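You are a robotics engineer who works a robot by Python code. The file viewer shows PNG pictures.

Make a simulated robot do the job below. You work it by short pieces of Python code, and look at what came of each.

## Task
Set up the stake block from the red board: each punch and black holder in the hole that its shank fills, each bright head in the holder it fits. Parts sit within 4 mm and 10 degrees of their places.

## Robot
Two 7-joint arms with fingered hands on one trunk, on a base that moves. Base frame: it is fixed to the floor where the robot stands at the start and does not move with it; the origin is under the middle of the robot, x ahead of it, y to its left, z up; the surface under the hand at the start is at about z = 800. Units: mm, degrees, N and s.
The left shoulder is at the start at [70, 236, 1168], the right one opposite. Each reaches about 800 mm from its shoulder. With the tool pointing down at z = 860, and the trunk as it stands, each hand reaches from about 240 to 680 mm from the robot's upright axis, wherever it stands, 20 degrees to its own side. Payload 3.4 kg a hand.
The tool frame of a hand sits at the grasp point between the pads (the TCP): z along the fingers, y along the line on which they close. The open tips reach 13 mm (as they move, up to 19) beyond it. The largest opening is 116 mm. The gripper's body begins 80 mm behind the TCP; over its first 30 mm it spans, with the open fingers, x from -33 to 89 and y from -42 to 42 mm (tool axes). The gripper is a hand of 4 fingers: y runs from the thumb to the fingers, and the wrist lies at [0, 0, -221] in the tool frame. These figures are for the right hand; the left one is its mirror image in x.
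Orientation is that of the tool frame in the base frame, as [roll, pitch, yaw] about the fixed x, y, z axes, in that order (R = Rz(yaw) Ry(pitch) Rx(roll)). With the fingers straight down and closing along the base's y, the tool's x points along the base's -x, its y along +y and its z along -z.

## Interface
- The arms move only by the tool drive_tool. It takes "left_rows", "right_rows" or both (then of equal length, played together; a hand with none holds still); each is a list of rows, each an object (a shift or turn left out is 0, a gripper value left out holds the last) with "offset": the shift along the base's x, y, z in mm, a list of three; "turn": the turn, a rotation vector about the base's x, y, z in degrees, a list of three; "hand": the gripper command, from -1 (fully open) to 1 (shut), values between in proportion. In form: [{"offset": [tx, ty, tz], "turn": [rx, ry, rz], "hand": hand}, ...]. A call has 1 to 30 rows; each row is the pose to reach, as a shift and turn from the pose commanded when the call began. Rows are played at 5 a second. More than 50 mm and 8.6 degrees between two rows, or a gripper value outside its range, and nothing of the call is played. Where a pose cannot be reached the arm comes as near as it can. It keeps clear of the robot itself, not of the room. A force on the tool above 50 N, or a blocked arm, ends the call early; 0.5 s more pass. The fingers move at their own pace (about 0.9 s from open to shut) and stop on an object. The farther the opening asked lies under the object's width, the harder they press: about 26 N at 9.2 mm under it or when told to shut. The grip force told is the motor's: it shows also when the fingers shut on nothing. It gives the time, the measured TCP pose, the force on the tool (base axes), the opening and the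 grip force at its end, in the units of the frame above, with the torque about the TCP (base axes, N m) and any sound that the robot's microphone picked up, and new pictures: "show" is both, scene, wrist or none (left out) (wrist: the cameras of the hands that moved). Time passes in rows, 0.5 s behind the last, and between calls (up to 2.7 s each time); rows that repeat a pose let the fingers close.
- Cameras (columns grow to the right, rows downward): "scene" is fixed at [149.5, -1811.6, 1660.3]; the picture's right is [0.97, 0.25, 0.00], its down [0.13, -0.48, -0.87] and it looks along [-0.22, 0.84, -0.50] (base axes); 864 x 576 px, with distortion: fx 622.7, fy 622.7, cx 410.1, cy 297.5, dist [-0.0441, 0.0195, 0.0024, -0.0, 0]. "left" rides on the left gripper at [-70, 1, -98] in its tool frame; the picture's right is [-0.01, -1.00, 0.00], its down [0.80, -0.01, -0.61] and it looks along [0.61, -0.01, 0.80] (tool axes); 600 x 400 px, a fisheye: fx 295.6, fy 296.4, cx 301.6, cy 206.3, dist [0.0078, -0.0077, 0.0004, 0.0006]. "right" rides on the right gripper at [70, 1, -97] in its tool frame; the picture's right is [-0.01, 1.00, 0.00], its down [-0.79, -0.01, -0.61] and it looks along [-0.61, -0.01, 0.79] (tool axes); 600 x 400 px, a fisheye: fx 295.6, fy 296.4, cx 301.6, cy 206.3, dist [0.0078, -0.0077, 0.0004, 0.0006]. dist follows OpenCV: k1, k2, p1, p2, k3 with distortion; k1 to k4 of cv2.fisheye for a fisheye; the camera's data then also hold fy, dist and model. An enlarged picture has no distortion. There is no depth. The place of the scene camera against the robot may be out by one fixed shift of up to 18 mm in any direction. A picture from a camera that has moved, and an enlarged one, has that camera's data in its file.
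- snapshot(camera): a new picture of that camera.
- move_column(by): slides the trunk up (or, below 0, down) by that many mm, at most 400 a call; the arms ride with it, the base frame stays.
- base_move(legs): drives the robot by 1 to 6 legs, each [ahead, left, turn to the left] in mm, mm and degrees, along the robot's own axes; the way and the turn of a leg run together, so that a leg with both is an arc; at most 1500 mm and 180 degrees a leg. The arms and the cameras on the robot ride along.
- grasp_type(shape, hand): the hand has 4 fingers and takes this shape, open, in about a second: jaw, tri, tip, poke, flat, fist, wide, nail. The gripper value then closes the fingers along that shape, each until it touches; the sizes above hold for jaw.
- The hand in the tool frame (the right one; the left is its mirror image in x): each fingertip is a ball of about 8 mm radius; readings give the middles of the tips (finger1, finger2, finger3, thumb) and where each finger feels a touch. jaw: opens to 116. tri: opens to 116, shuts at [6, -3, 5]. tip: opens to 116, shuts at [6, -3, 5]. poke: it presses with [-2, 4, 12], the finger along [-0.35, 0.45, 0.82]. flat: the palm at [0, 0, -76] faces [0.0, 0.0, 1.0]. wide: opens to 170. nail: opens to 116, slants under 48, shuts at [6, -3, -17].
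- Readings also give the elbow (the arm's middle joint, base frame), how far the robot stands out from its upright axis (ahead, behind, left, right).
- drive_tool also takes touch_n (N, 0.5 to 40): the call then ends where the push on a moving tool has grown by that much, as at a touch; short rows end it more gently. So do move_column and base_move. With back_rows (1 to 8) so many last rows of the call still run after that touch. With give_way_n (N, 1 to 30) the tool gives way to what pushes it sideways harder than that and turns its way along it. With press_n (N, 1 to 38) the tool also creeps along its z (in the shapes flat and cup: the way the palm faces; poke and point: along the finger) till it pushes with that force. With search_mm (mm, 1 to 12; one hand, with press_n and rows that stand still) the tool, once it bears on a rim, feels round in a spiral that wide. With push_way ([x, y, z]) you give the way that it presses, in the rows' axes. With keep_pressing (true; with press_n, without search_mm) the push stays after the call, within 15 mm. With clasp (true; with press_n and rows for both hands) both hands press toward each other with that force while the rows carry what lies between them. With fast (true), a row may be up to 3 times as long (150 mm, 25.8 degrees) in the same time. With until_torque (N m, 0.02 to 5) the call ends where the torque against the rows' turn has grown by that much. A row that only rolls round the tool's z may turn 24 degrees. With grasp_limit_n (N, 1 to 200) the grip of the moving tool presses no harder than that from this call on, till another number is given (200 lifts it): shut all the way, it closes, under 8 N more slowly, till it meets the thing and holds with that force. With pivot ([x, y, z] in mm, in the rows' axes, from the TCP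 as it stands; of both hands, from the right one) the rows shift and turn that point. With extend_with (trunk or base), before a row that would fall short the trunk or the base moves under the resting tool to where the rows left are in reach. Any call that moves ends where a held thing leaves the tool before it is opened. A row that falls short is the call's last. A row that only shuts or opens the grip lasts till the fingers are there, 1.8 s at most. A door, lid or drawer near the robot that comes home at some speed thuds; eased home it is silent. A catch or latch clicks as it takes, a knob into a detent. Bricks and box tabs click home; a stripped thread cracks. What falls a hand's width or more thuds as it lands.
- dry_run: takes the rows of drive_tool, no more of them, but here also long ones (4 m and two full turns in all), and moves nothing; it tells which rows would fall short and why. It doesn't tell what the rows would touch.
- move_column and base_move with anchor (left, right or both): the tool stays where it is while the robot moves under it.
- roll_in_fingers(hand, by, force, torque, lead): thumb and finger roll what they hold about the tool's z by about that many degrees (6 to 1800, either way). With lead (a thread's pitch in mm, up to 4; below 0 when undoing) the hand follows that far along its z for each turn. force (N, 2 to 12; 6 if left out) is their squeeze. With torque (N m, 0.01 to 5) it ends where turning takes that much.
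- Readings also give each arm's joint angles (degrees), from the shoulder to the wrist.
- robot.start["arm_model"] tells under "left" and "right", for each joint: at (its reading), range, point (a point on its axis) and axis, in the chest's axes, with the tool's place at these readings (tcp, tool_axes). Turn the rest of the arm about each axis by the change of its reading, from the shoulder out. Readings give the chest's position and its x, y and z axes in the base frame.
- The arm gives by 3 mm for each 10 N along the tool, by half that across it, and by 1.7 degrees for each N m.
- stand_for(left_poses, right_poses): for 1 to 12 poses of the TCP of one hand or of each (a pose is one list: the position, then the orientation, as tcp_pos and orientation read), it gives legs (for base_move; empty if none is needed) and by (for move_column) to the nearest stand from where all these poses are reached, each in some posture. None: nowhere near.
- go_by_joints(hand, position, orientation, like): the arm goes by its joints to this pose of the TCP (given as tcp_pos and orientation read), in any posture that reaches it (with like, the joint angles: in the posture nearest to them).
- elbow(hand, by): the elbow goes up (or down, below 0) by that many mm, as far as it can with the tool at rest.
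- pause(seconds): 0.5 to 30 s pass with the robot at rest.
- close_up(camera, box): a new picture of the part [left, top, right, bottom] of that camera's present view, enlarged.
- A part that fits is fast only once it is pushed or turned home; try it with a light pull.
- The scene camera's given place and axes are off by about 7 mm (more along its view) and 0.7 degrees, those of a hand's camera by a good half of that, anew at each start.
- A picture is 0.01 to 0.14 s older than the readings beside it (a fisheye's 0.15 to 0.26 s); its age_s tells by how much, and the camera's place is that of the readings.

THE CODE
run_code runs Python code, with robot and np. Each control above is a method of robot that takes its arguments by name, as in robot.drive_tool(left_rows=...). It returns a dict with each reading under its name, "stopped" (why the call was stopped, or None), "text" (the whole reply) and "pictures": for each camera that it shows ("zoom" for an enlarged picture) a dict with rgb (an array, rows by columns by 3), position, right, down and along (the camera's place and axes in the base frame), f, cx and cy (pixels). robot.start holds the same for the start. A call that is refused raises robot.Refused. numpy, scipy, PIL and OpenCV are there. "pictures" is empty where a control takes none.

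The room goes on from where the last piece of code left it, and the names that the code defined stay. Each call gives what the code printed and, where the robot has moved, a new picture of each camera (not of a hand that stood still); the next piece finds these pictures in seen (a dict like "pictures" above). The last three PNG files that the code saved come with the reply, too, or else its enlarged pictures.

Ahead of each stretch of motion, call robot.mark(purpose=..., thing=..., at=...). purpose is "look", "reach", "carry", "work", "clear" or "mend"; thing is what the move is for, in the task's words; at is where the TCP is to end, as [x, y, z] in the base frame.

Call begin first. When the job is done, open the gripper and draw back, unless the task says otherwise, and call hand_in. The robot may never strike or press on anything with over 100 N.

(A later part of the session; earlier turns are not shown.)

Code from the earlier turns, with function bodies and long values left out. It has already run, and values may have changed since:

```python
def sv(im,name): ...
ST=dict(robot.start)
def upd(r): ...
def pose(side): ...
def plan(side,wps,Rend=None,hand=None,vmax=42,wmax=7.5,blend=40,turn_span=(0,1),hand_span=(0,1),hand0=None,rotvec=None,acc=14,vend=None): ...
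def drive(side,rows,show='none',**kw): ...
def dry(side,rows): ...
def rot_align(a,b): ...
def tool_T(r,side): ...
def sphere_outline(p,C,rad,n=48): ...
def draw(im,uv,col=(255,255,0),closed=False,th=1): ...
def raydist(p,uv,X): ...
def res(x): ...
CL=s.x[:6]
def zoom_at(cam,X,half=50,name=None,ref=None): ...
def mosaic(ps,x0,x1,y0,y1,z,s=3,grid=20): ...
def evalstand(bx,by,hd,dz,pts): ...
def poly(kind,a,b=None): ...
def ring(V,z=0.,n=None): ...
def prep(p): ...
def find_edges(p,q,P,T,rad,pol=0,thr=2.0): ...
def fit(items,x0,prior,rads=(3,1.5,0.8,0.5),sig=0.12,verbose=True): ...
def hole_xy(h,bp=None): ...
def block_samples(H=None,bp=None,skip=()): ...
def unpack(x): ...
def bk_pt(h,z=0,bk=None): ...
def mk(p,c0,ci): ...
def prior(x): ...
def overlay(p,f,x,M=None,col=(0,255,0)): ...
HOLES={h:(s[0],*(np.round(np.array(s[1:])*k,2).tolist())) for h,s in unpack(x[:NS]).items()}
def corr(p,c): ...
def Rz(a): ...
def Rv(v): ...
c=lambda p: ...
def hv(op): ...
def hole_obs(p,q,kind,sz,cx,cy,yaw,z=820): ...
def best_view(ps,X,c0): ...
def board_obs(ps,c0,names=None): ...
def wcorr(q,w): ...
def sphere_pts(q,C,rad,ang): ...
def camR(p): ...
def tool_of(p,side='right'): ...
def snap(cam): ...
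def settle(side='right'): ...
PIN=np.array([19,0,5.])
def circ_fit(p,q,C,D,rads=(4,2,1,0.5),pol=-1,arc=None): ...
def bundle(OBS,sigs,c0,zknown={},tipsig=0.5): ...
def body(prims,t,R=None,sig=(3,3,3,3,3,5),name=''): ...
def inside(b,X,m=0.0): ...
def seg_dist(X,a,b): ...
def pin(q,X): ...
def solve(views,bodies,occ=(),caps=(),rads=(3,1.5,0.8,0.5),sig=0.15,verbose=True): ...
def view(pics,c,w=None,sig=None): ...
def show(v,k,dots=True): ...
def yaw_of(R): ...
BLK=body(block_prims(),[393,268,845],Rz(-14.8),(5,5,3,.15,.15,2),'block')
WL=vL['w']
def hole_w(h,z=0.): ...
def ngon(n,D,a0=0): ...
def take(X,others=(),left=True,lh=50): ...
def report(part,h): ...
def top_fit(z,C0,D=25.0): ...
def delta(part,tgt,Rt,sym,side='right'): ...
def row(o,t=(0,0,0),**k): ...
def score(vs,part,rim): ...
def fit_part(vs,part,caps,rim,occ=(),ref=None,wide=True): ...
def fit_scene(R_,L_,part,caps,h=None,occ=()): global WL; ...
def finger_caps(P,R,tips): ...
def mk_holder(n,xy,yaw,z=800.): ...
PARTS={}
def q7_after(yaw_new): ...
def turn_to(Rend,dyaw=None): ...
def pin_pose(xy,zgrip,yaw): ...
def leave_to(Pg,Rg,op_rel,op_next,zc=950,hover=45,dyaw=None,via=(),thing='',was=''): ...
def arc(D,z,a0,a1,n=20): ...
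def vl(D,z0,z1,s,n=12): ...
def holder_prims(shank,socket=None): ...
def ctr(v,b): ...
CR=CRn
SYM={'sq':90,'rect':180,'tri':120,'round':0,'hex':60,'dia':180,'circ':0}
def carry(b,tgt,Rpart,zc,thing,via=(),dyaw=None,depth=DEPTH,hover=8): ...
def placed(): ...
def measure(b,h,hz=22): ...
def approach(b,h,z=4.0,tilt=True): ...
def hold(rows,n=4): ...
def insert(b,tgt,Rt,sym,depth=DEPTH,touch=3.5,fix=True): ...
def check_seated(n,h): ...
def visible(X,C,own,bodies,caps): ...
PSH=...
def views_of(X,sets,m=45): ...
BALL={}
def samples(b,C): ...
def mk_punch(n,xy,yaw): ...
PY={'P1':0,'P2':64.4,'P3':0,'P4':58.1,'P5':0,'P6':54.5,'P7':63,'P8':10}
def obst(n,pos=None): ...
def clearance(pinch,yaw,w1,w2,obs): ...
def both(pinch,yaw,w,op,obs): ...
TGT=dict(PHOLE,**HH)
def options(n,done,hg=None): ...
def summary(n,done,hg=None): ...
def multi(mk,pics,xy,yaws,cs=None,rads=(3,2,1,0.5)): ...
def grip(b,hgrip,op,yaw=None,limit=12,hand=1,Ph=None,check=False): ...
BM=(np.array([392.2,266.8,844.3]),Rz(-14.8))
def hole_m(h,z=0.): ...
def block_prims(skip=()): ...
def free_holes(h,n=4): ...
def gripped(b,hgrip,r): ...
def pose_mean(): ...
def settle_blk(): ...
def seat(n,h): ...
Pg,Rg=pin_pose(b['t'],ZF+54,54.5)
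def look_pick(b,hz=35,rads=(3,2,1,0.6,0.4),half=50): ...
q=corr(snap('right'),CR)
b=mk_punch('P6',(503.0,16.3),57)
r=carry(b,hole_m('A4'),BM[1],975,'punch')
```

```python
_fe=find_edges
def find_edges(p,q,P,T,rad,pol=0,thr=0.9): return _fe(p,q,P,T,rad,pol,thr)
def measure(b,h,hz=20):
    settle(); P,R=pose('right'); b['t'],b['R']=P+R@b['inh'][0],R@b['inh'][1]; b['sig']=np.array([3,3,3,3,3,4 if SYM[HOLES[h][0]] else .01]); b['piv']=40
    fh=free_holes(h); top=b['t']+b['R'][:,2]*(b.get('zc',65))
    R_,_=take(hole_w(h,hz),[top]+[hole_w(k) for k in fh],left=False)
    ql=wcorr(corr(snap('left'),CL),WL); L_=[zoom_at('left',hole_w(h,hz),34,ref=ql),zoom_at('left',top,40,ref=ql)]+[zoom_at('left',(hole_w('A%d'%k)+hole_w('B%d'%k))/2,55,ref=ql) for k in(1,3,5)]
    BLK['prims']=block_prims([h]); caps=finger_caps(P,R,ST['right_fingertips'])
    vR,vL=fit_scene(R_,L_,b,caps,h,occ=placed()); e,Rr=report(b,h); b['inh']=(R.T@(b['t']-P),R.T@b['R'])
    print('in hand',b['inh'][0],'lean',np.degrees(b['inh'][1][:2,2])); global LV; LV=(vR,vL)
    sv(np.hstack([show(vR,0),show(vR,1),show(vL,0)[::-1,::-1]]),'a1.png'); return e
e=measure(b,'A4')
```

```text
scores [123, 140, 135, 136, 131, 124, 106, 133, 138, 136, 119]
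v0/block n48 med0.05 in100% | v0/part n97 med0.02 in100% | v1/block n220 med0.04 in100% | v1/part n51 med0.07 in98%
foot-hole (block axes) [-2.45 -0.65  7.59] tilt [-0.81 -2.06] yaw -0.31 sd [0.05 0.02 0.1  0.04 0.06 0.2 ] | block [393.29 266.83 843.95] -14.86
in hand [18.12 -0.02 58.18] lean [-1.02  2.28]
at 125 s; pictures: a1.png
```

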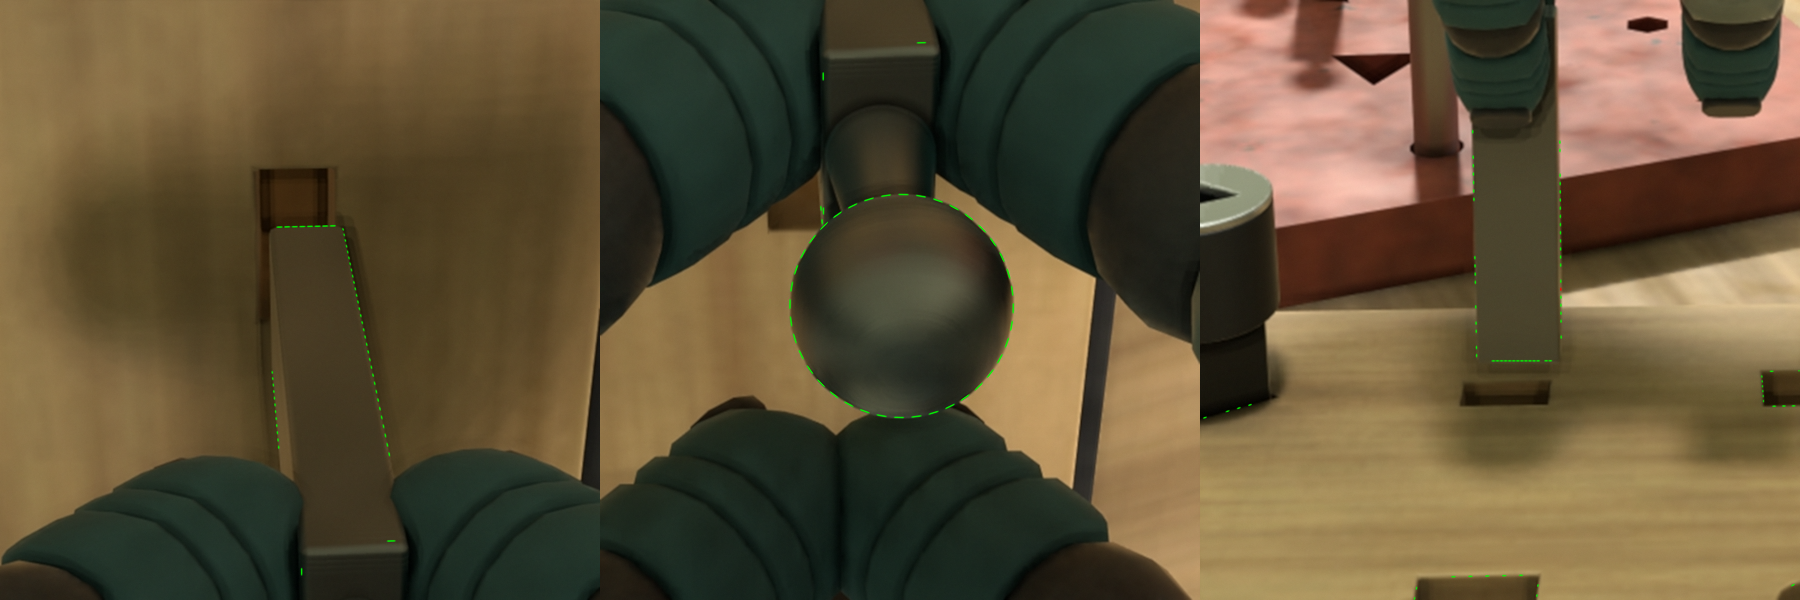

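```python
b['prims']=[p for p in b['prims'] if p[0]!='ring']
r=approach(b,'A4',4.0); e=measure(b,'A4')
```

```text
move [ 3.84  1.74 -3.38] [-1.78  1.31  0.3 ]
t 126.1 stop None | pos [418.7, 232.2, 907.0] ori [178.1, 1.1, -14.3] F [-0.3, -0.4, -0.1] open 1.4 gf 11.9 q [81.4, 10.1, -96.9, 100.5, -98.4, 84.8, 15.7]
scores [125, 118, 127, 121, 112, 124, 104, 112, 127, 118, 120]
v0/block n45 med0.05 in100% | v0/part n88 med0.02 in99% | v1/block n222 med0.04 in100% | v1/part n51 med0.07 in100%
foot-hole (block axes) [0.66 0.55 3.03] tilt [-0.45 -0.29] yaw 0.38 sd [0.06 0.02 0.11 0.04 0.07 0.21] | block [392.53 267.77 845.36] -15.01
in hand [18.42  0.03 58.62] lean [-1.51  2.17]
at 126 s; pictures: scene, right, a1.png
```

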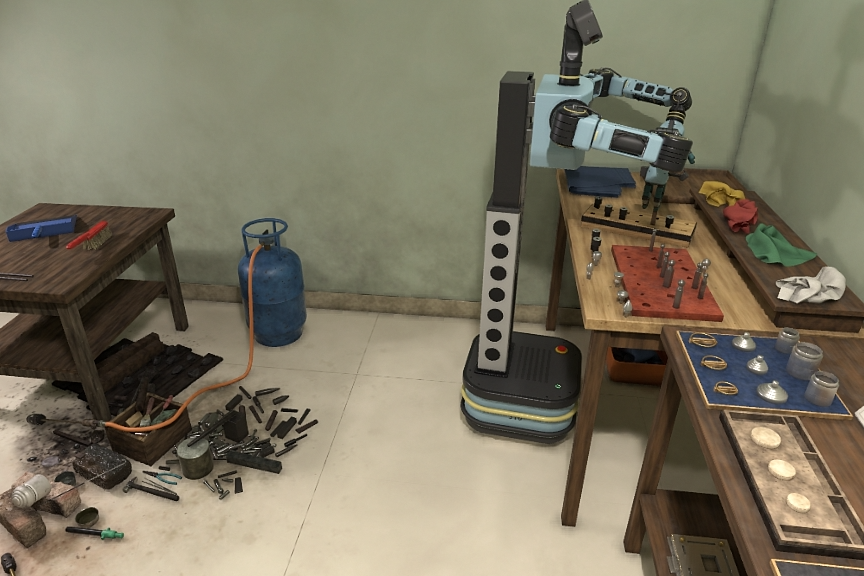

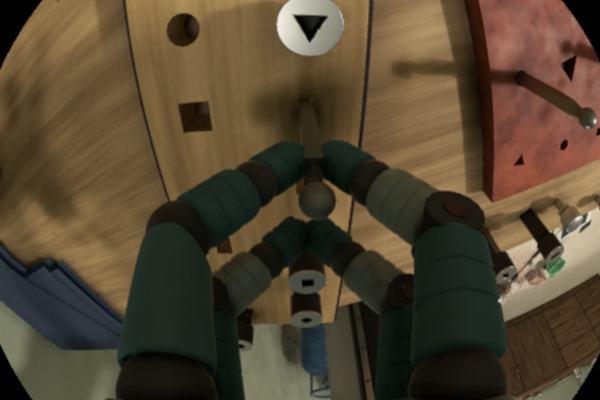

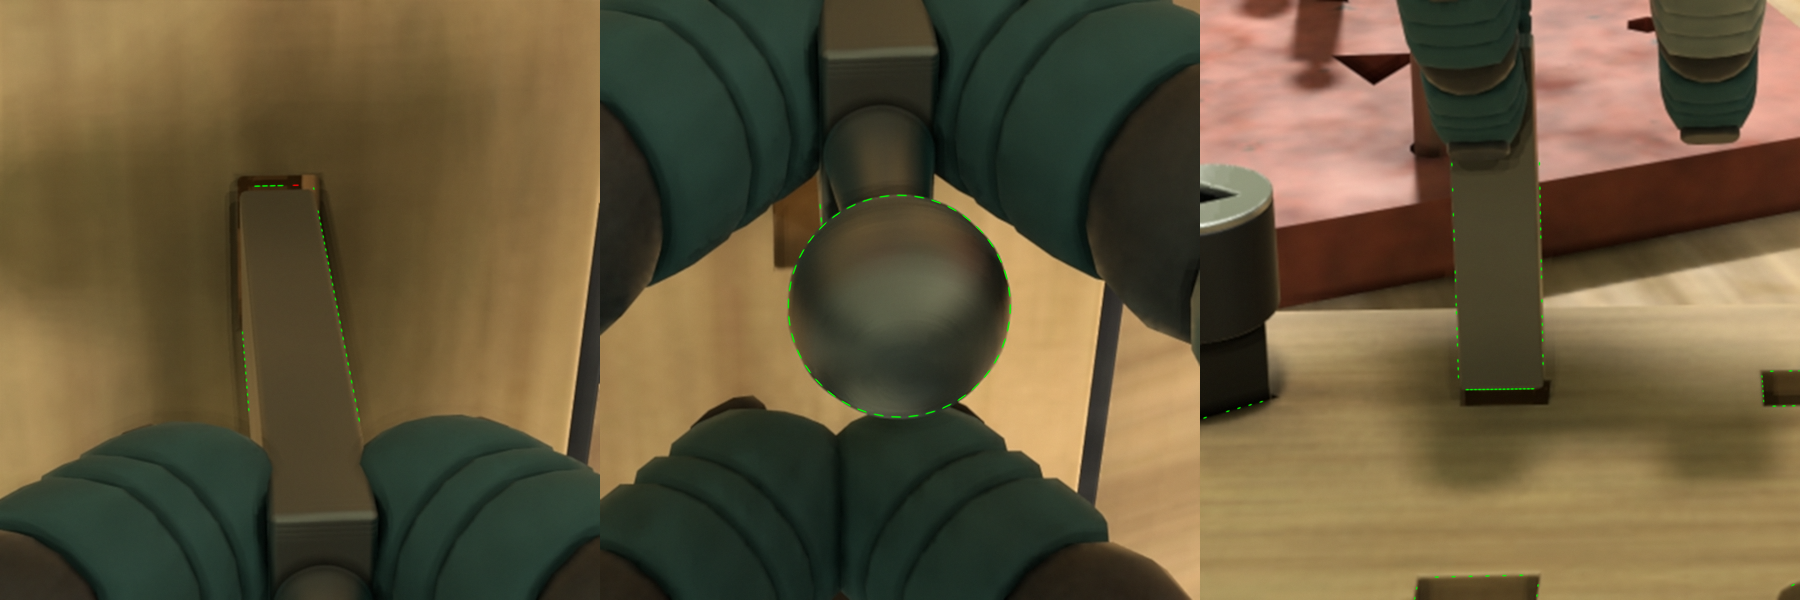

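```python
b['t']=b['t']+BLK['R']@np.array([-0.2,0,0.3])
r=insert(b,hole_w('A4'),BLK['R'],180)
```

```text
t 129.6 stop stopped in row 15 (right hand): the force on the tool changed by as much as was asked; the commanded pose now lies on the row's line, as far along as the tool got | pos [418.9, 231.4, 876.3] ori [178.1, 1.1, -14.3] F [-0.2, -0.6, -0.3] open 0.7 gf 12.0 q [78.8, 9.7, -99.7, 98.6, -101.5, 81.9, 15.1]
rows 16 foot depth -29.0 touch [[19.4, 5.0, 4.1], None, None, [18.2, -2.3, 4.9]]
at 130 s; pictures: scene, right
```

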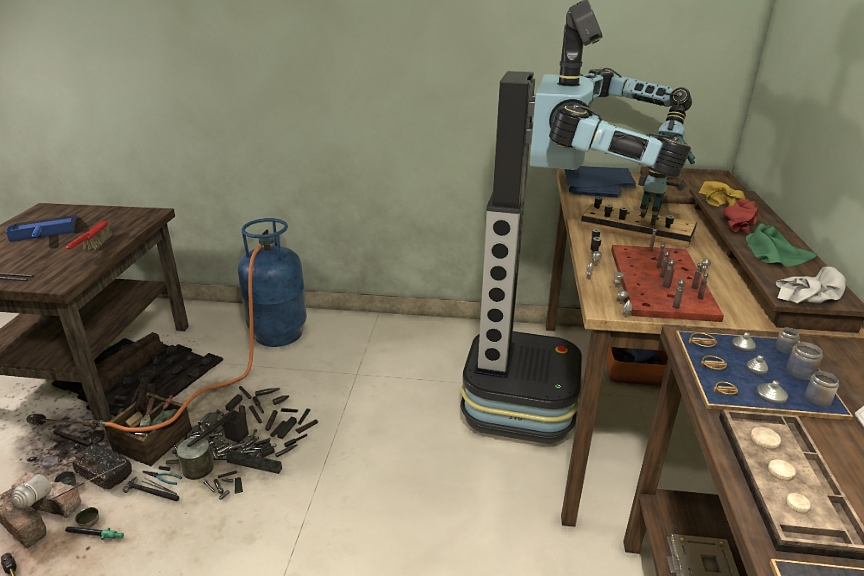

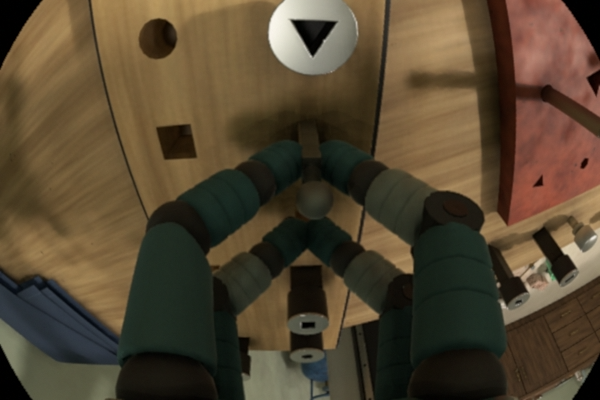

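```python
PSH.update({'P2':('tri',13.5),'P4':('sq',16.85),'P7':('sq',13.85),'P8':('sq',10.85),'P1':('round',10.85),'P3':('round',13.85),'P5':('round',16.85)})
for n,D in dict(P1=13.,P2=13.,P8=13.,P3=16.,P7=16.,P4=19.,P5=19.).items(): BALL[n]=(BALL[n][0],D)
_mk=mk_punch
def mk_punch(n,xy,yaw):
    b=_mk(n,xy,yaw); b['prims']=[p for p in b['prims'] if p[0]!='ring']; b['t'][2]=811.5; return b
seat('P6','A4'); DONE=['H3','P6']
for n in PSH:
    if n not in DONE: PARTS[n]=mk_punch(n,BALL[n][0],PY[n])
SHO=np.array([130.,-45.])
def cq(xy):
    d=np.array(xy[:2])-SHO; return np.degrees(np.arctan2(d[1],d[0]))-(20+0.14*(np.linalg.norm(d)-250))
def unwrap(xy,yaw):
    """yaw as the wrist can have it there, or None"""
    for k in(0,360,-360):
        if abs(cq(xy)-(yaw+k))<160: return yaw+k
def cur_yaw():
    P,R=pose('right'); y=yaw_of(R); q7=ST['right_joint angles'][6]; return y+360*np.round((cq(P)-q7-y)/360)
def best_opts(n,hg=None,cmin=(8,6),k=8,opts=None,tgt=None):
    y0=cur_yaw(); out=[]; tgt=hole_m(TGT[n]) if tgt is None else tgt
    for a,c,c1,c2 in (opts or options(n,DONE,hg)):
        a,c=unwrap(PARTS[n]['t'],a),unwrap(tgt,c)
        if a is None or c is None or c1<cmin[0] or c2<cmin[1]: continue
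        out.append((round(abs(a-y0)+abs(c-a)-2*min(c2,12)),a,c,float(c1),float(c2)))
    print('now',round(y0),n,sorted(out)[:k]); return sorted(out)
best_opts('P8',67)
DONE.append('P8'); best_opts('P7',cmin=(3,3)); DONE.pop()
```

```text
now -14 P8 [(50, -10, 55, 10.5, 9.4), (86, 20, 85, 9.5, 6.5), (90, 30, 95, 13.4, 9.4), (96, 70, 45, 29.7, 6.6), (100, -10, -125, 10.5, 9.4), (100, 80, 55, 25.1, 9.4), (116, 90, 65, 22.7, 6.5), (136, 20, -95, 9.5, 6.5)]
now -14 P7 [(4, -27, -15, 3.8, 10.4), (184, -117, -15, 24.5, 10.4), (364, -207, -15, 41.5, 10.4)]
at 130 s; pictures: none, as the robot has not moved
```

```python
b=PARTS['P8']; Pg,Rg=pin_pose(b['t'],811.5+67,-10)
r=leave_to(Pg,Rg,22,27,zc=955,hover=35,thing='punch',was='punch')
if r:
    i1=look_pick(b,55); i2=check_seated('P6','A4'); sv(np.hstack([i1,i2]),'a1.png')
```

```text
t 135.3 stop None | pos [512.2, -213.6, 917.7] ori [179.6, 0.1, -10.4] F [0.1, 0.2, 0.4] open 25.9 gf 0.1 q [83.6, 75.6, -94.9, 98.5, -93.6, 79.4, -56.3]
v0/part n133 med0.03 in99%
P8 [ 529.9  -215.64  810.96] shift [ 1.21  0.81 -0.54] yaw 12.5 tilt [0.07 0.03] [0.24 0.05 0.36 0.06 0.23 0.22]
v0/set n68 med0.05 in96%
P6 in A4 foot [  0.16  -0.08 -26.41] tilt [-0.29  0.28] block moved [0.13 0.51 1.  ]
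at 135 s; pictures: scene, right, a1.png
```

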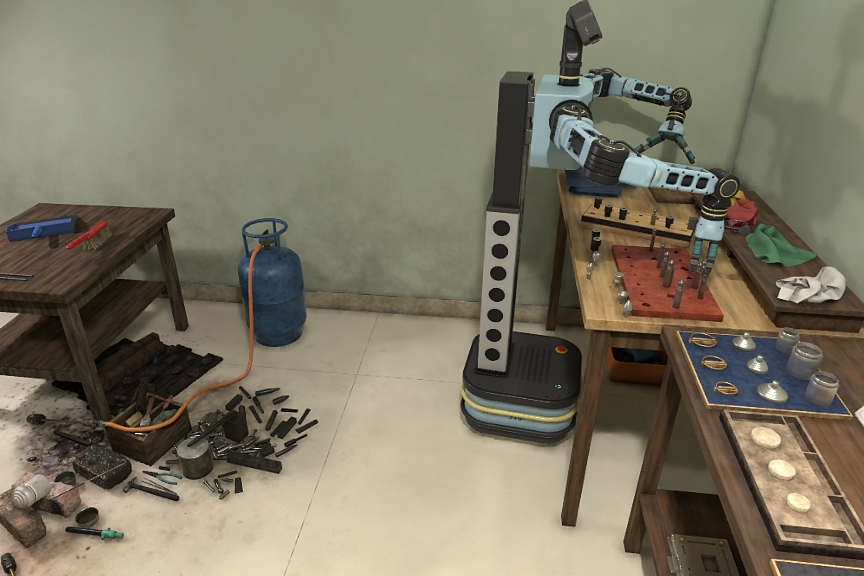

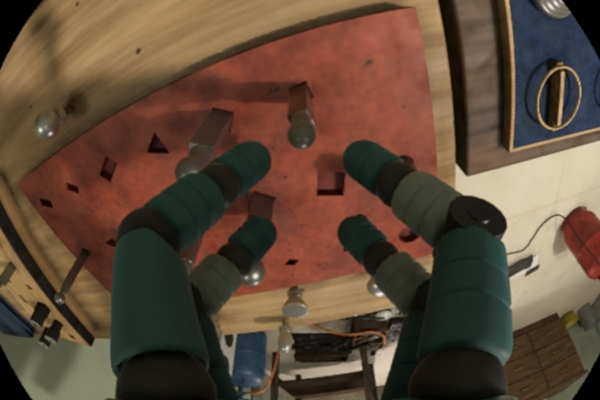

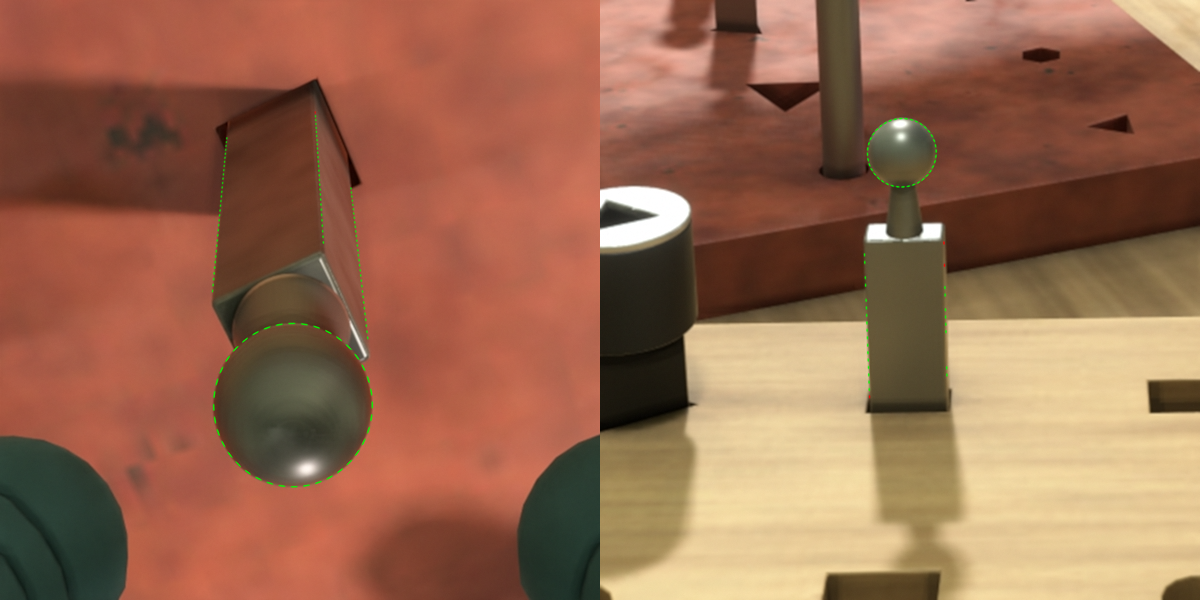

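```python
def flank(b,hgrip,hz=None):
    settle(); q=corr(snap('right'),CR); P,R=pose('right')
    zs=[zoom_at('right',b['t']+[0,0,h],50,ref=q) for h in (hz or (30,b.get('zc',60)))]
    b['sig']=np.array([3,3,1.5,.5,.5,3 if b['sig'][5]>0.1 else .01]); b['piv']=0; v=view(zs,CR)
    solve([v],[b],caps=finger_caps(P,R,ST['right_fingertips']),rads=(3,2,1,0.6,0.4))
    e=R.T@(b['t']+b['R'][:,2]*hgrip-P)-PIN; print('off the pinch point (tool)',e,'yaw',round(yaw_of(b['R']),1),'z',b['t'][2]); sv(np.hstack([show(v,k) for k in range(len(zs))]),'a1.png'); return e
def close_on(b,hgrip,op,e,limit=12):
    P,R=pose('right'); o=R@e; rows=[]
    if np.linalg.norm(e)>0.6: rows=[row(o,hand=hv(op-3))]*(2 if np.linalg.norm(e)<1.5 else 3)
    else: o=o*0
    rows+=[row(o,hand=hv(op-8)),row(o,hand=1),row(o,hand=1)]
    r=drive('right',rows,grasp_limit_n=limit); return gripped(b,hgrip,r)
r=grip(b,67,27,yaw=-10,Ph=Pg+[0,0,35],check=True); e=flank(b,67)
```

```text
hover lag [ 2.08 -1.05 -0.91]
t 136.4 stop None | pos [510.7, -210.6, 883.4] ori [179.8, 0.1, -10.0] F [-1.2, 0.3, 0.3] open 25.9 gf 0.0 q [79.6, 73.9, -96.4, 96.6, -95.1, 74.1, -56.4]
v0/part n137 med0.02 in100%
off the pinch point (tool) [-0.75 -0.09 -0.34] yaw 12.4 z 811.0611414664871
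at 136 s; pictures: scene, right, a1.png
```

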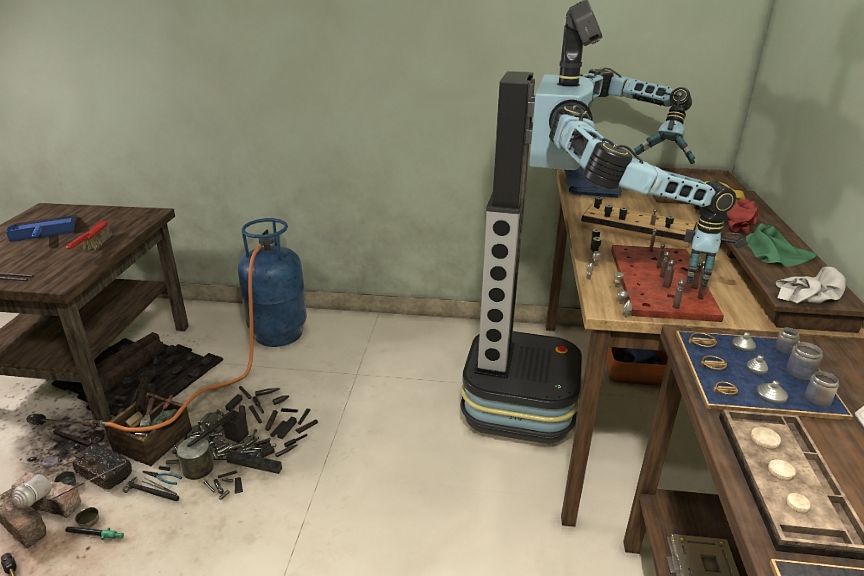

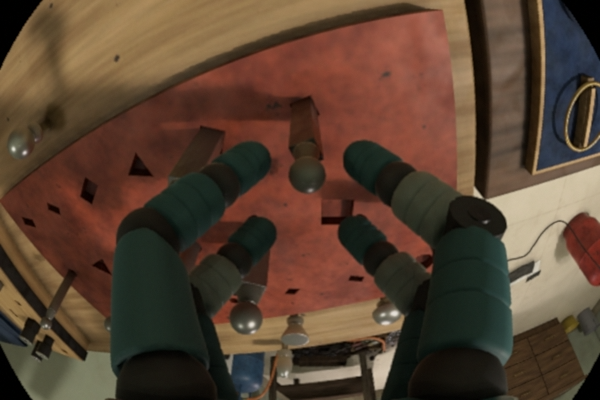

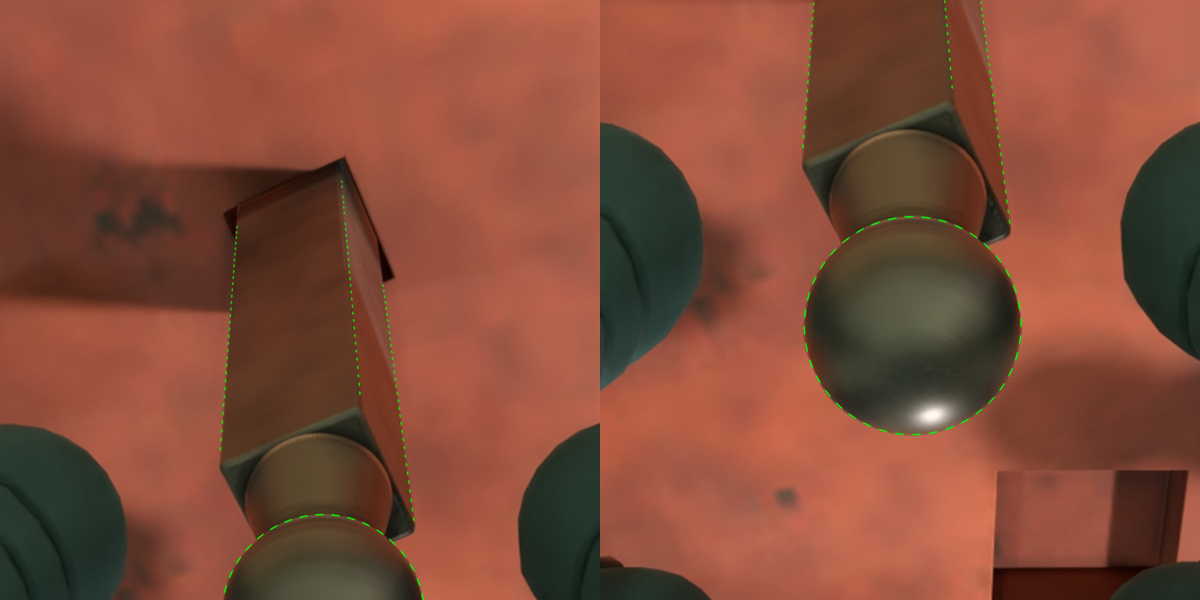

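```python
PIN=np.array([18.6,0,5.])
r=close_on(b,67,27,np.zeros(3))
b['b0']=25
r=carry(b,hole_m('A3'),BM[1]@Rz(90),995,'punch')
if r: print(r['right_fingertips'],r.get('right_touch')); e=measure(b,'A3')
```

```text
t 138.7 stop None | pos [510.7, -210.5, 883.6] ori [179.8, 0.1, -10.0] F [0.3, -0.7, 0.1] open 2.5 gf 12.6 q [79.6, 74.0, -96.4, 96.6, -95.1, 74.1, -56.4]
tips [[19.8, 10.0, 5.2], [-19.4, 5.0, 3.9], [-19.2, -5.3, 4.4], [18.2, -8.7, 4.3]] touch [[17.5, 4.7, 5.0], None, None, [18.4, -3.5, 4.7]]
t 143.7 stop None | pos [371.8, 224.4, 924.5] ori [-179.7, 0.1, 52.9] F [0.1, 0.0, -0.8] open 1.8 gf 11.9 q [84.0, 12.9, -97.8, 113.2, -99.0, 83.8, -41.8]
[[19.8, 10.0, 5.2], [-19.4, 5.0, 3.9], [-19.2, -5.3, 4.4], [18.2, -8.7, 4.3]] [[18.5, 3.9, 5.6], None, None, [18.7, -4.4, 4.7]]
scores [226, 218, 201, 228, 227, 228, 223, 230, 229, 199, 228]
v0/block n72 med0.05 in100% | v0/part n155 med0.03 in99% | v1/block n212 med0.05 in100% | v1/part n90 med0.06 in100%
foot-hole (block axes) [-2.08  1.43  8.69] tilt [ 0.73 -0.53] yaw 85.62 sd [0.04 0.05 0.11 0.05 0.04 0.14] | block [393.2  267.51 844.37] -14.89
in hand [19.66 -0.15 72.39] lean [-0.42  0.49]
at 144 s; pictures: scene, right, a1.png
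```

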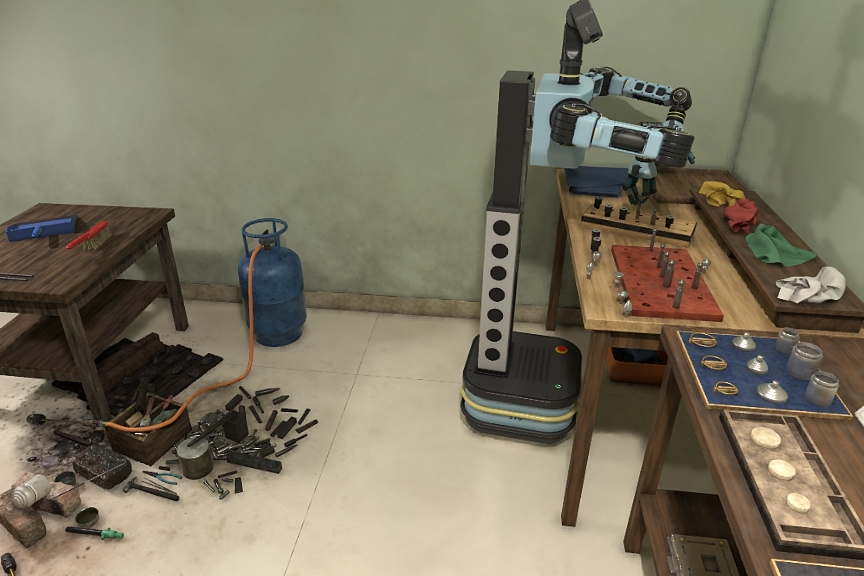

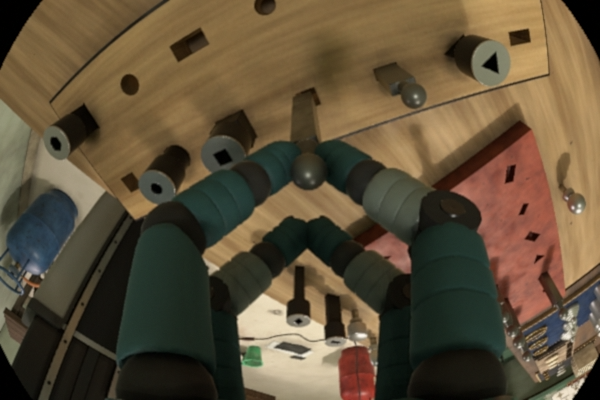

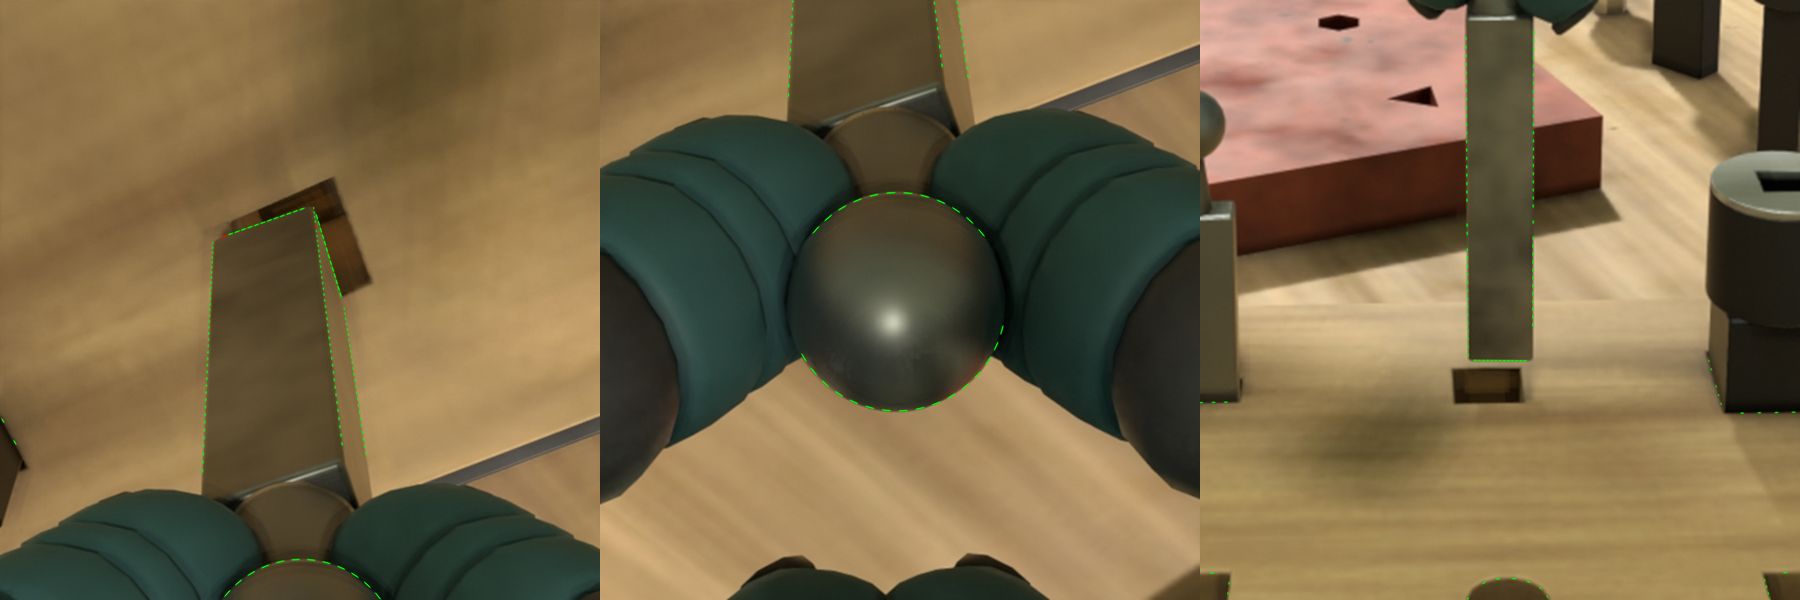

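```python
def fit_scene(R_,L_,part,caps,h=None,occ=(),tight=False):
    global WL
    BLK['sig']=np.array([4,4,1.5,.15,.15,2]); vR=view(R_,CR); vL=view(L_,CL,WL,(3,3,3,.3,.3,.3)); vs=[vR,vL] if L_ else [vR]
    solve(vs,[BLK],occ=[part]+list(occ),caps=caps,rads=(5,3,2,1,0.5),verbose=False)
    vL['sig']=None; rim=(hole_w(h),BLK['R'],poly(*HOLES[h])) if h else None
    if not tight: fit_part(vs,part,caps,rim,occ)
    else: part['sig']=np.minimum(part['sig'],[.15,.15,.15,.15,.15,.4])
    BLK['sig']=np.array([.2,.2,.2,.05,.05,.1]); vL['sig']=(.2,.2,.2,.03,.03,.03)
    solve(vs,[BLK,part],occ=occ,caps=caps,rads=(0.45,0.3) if not tight else (0.35,0.3))
    WL=vL['w']; return vR,vL
def measure(b,h,hz=20,tight=False):
    settle(); P,R=pose('right'); b['t'],b['R']=P+R@b['inh'][0],R@b['inh'][1]; b['sig']=np.array([3,3,3,3,3,4 if SYM[HOLES[h][0]] else .01]); b['piv']=40
    fh=free_holes(h); top=b['t']+b['R'][:,2]*(b.get('zc',65))
    R_,_=take(hole_w(h,hz),[top]+[hole_w(k) for k in fh],left=False)
    ql=wcorr(corr(snap('left'),CL),WL); L_=[zoom_at('left',hole_w(h,hz),34,ref=ql),zoom_at('left',top,40,ref=ql)]+[zoom_at('left',(hole_w('A%d'%k)+hole_w('B%d'%k))/2,55,ref=ql) for k in(1,3,5)]
    BLK['prims']=block_prims([h]); caps=finger_caps(P,R,ST['right_fingertips'])
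    vR,vL=fit_scene(R_,L_,b,caps,h,occ=placed(),tight=tight); e,Rr=report(b,h); b['inh']=(R.T@(b['t']-P),R.T@b['R'])
    print('in hand',b['inh'][0],'lean',np.degrees(b['inh'][1][:2,2])); global LV; LV=(vR,vL)
    sv(np.hstack([show(vR,0),show(vL,0)[::-1,::-1]]),'a1.png'); return e
r=approach(b,'A3',4.0); e=measure(b,'A3',tight=True)
```

```text
move [ 2.1  -1.88 -4.61] [-0.68 -0.61  4.37]
t 145.2 stop None | pos [373.3, 222.4, 919.8] ori [179.6, 0.2, 57.4] F [-0.3, -0.2, -0.5] open 1.8 gf 11.9 q [83.9, 12.7, -98.8, 113.0, -99.8, 83.4, -46.0]
v0/block n47 med0.03 in100% | v0/part n140 med0.03 in100% | v1/block n199 med0.04 in99% | v1/part n74 med0.09 in100%
foot-hole (block axes) [-0.4   0.18  3.64] tilt [ 0.07 -0.13] yaw 90.26 sd [0.03 0.04 0.09 0.05 0.04 0.15] | block [391.4  268.88 843.02] -14.8
in hand [19.68 -0.22 72.39] lean [-0.42  0.53]
at 145 s; pictures: scene, right, a1.png
```

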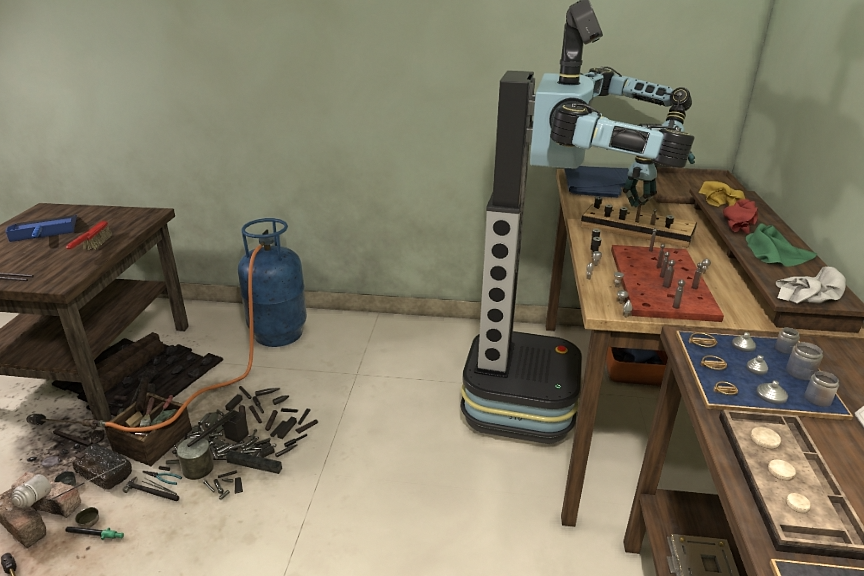

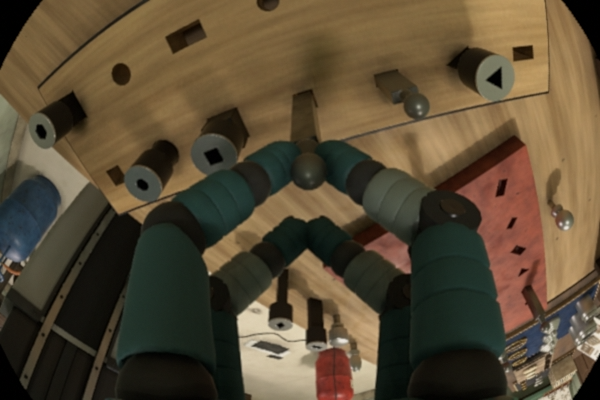

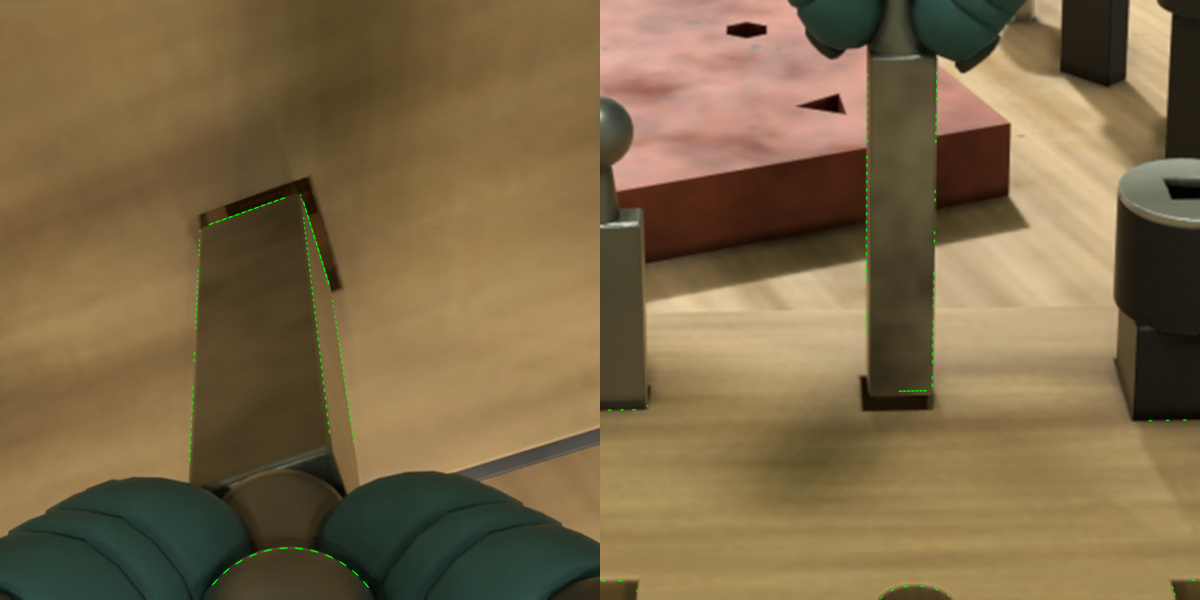

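```python
e=measure(b,'A3')
```

```text
scores [213, 208, 156, 210, 163, 209, 197, 164, 211, 206, 212]
v0/block n49 med0.07 in100% | v0/part n140 med0.03 in99% | v1/block n199 med0.04 in100% | v1/part n74 med0.08 in100%
foot-hole (block axes) [-0.45 -0.19  2.53] tilt [-0.01 -0.3 ] yaw 90.55 sd [0.03 0.06 0.12 0.05 0.04 0.16] | block [391.43 268.92 843.09] -14.87
in hand [19.36 -0.2  73.46] lean [-0.62  0.61]
at 145 s; pictures: a1.png
```

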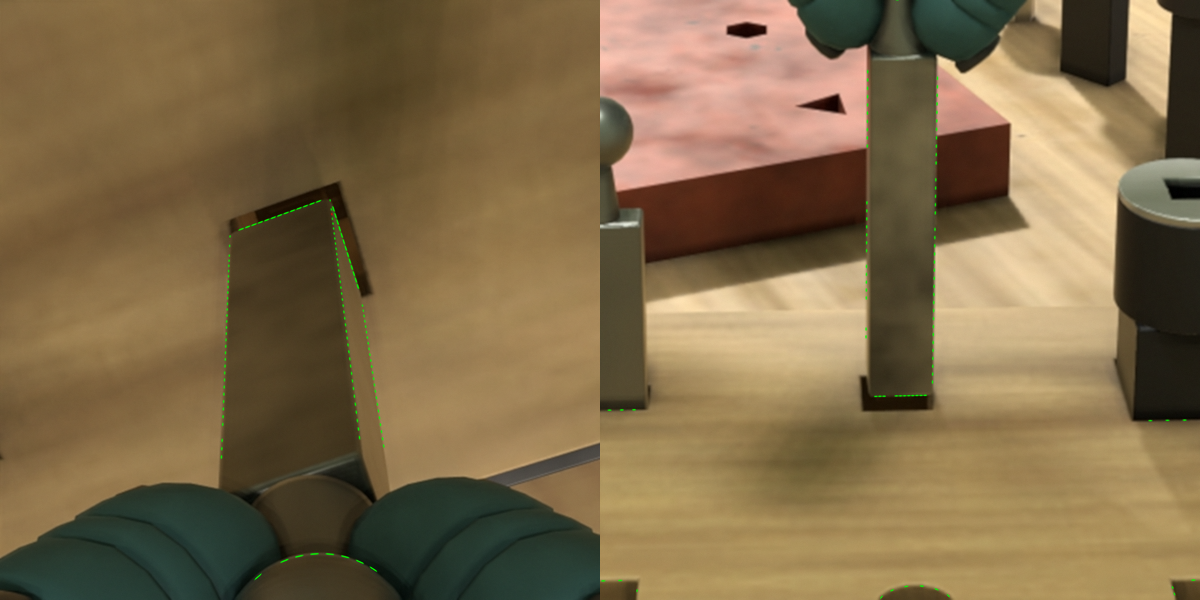

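```python
r=insert(b,hole_w('A3'),BLK['R'],90)
```

```text
t 148.2 stop None | pos [375.2, 222.5, 889.3] ori [179.5, 0.1, 57.4] F [0.3, 0.5, 1.9] open 1.8 gf 11.9 q [81.2, 12.1, -102.1, 110.8, -103.6, 80.5, -46.4]
rows 14 foot depth -27.1 touch [[19.6, 5.2, 5.7], None, None, [19.0, -3.6, 5.0]]
at 148 s; pictures: scene, right
```

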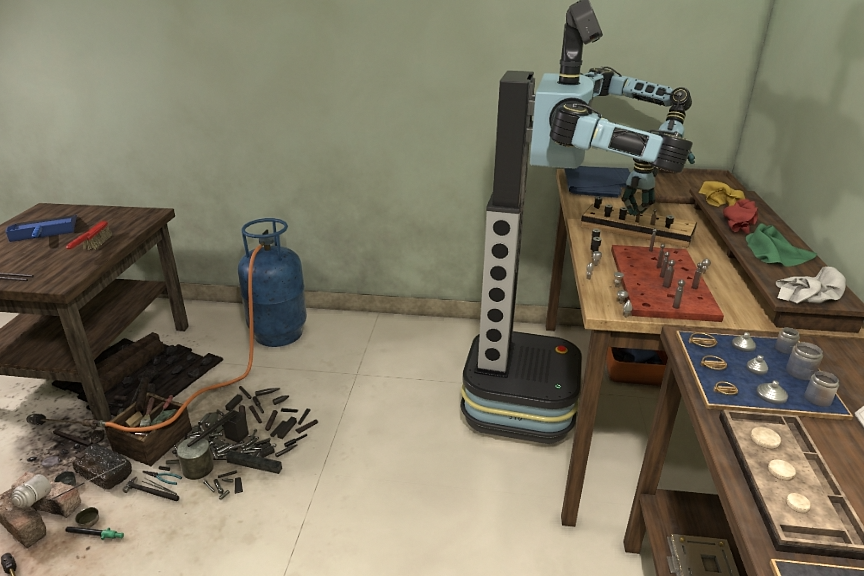

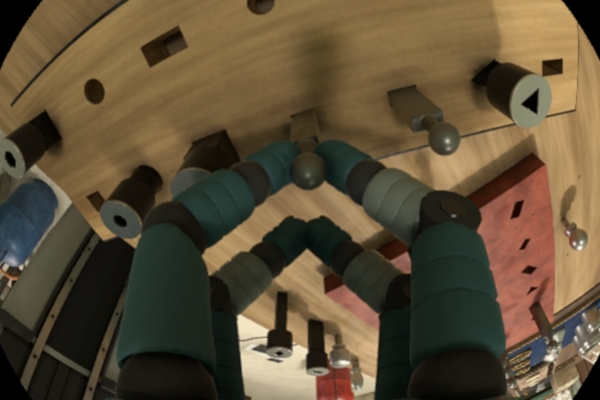

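```python
seat('P8','A3'); DONE.append('P8')
o=best_opts('P1',67,cmin=(10,10))
_,y1,y2,_,_=o[0]
b=PARTS['P1']; Pg,Rg=pin_pose(b['t'],811.5+67,y1)
r=leave_to(Pg,Rg,21,27,zc=950,hover=35,thing='punch',was='punch')
if r:
    i1=look_pick(b,55); i2=check_seated('P8','A3'); sv(np.hstack([i1,i2]),'a1.png')
```

```text
now 57 P1 [(-3, 60, 75, 48.1, 10.4), (-3, 70, 75, 52.5, 10.4), (7, 80, 75, 58.5, 10.4), (12, 50, 75, 45.5, 10.4), (27, 90, 75, 62.8, 10.4), (28, 10, 5, 57.9, 15.9), (28, 20, 5, 55.6, 15.9), (28, 30, 5, 49.6, 15.9)]
t 152.2 stop None | pos [412.1, 49.3, 915.6] ori [179.8, 0.2, 59.5] F [0.0, -0.1, -0.8] open 27.3 gf 0.0 q [84.6, 50.3, -100.6, 128.1, -102.3, 80.9, -70.2]
v0/part n106 med0.03 in100%
P1 [420.93  64.24 812.02] shift [ 1.13 -0.03  0.52] yaw -0.0 tilt [-0.2  -0.45] [0.14 0.25 0.36 0.23 0.13 0.01]
v0/set n62 med0.07 in100%
P8 in A3 foot [ -0.2    0.09 -26.74] tilt [ 0.3  -0.11] block moved [-0.84  2.03 -1.34]
at 152 s; pictures: scene, right, a1.png
```

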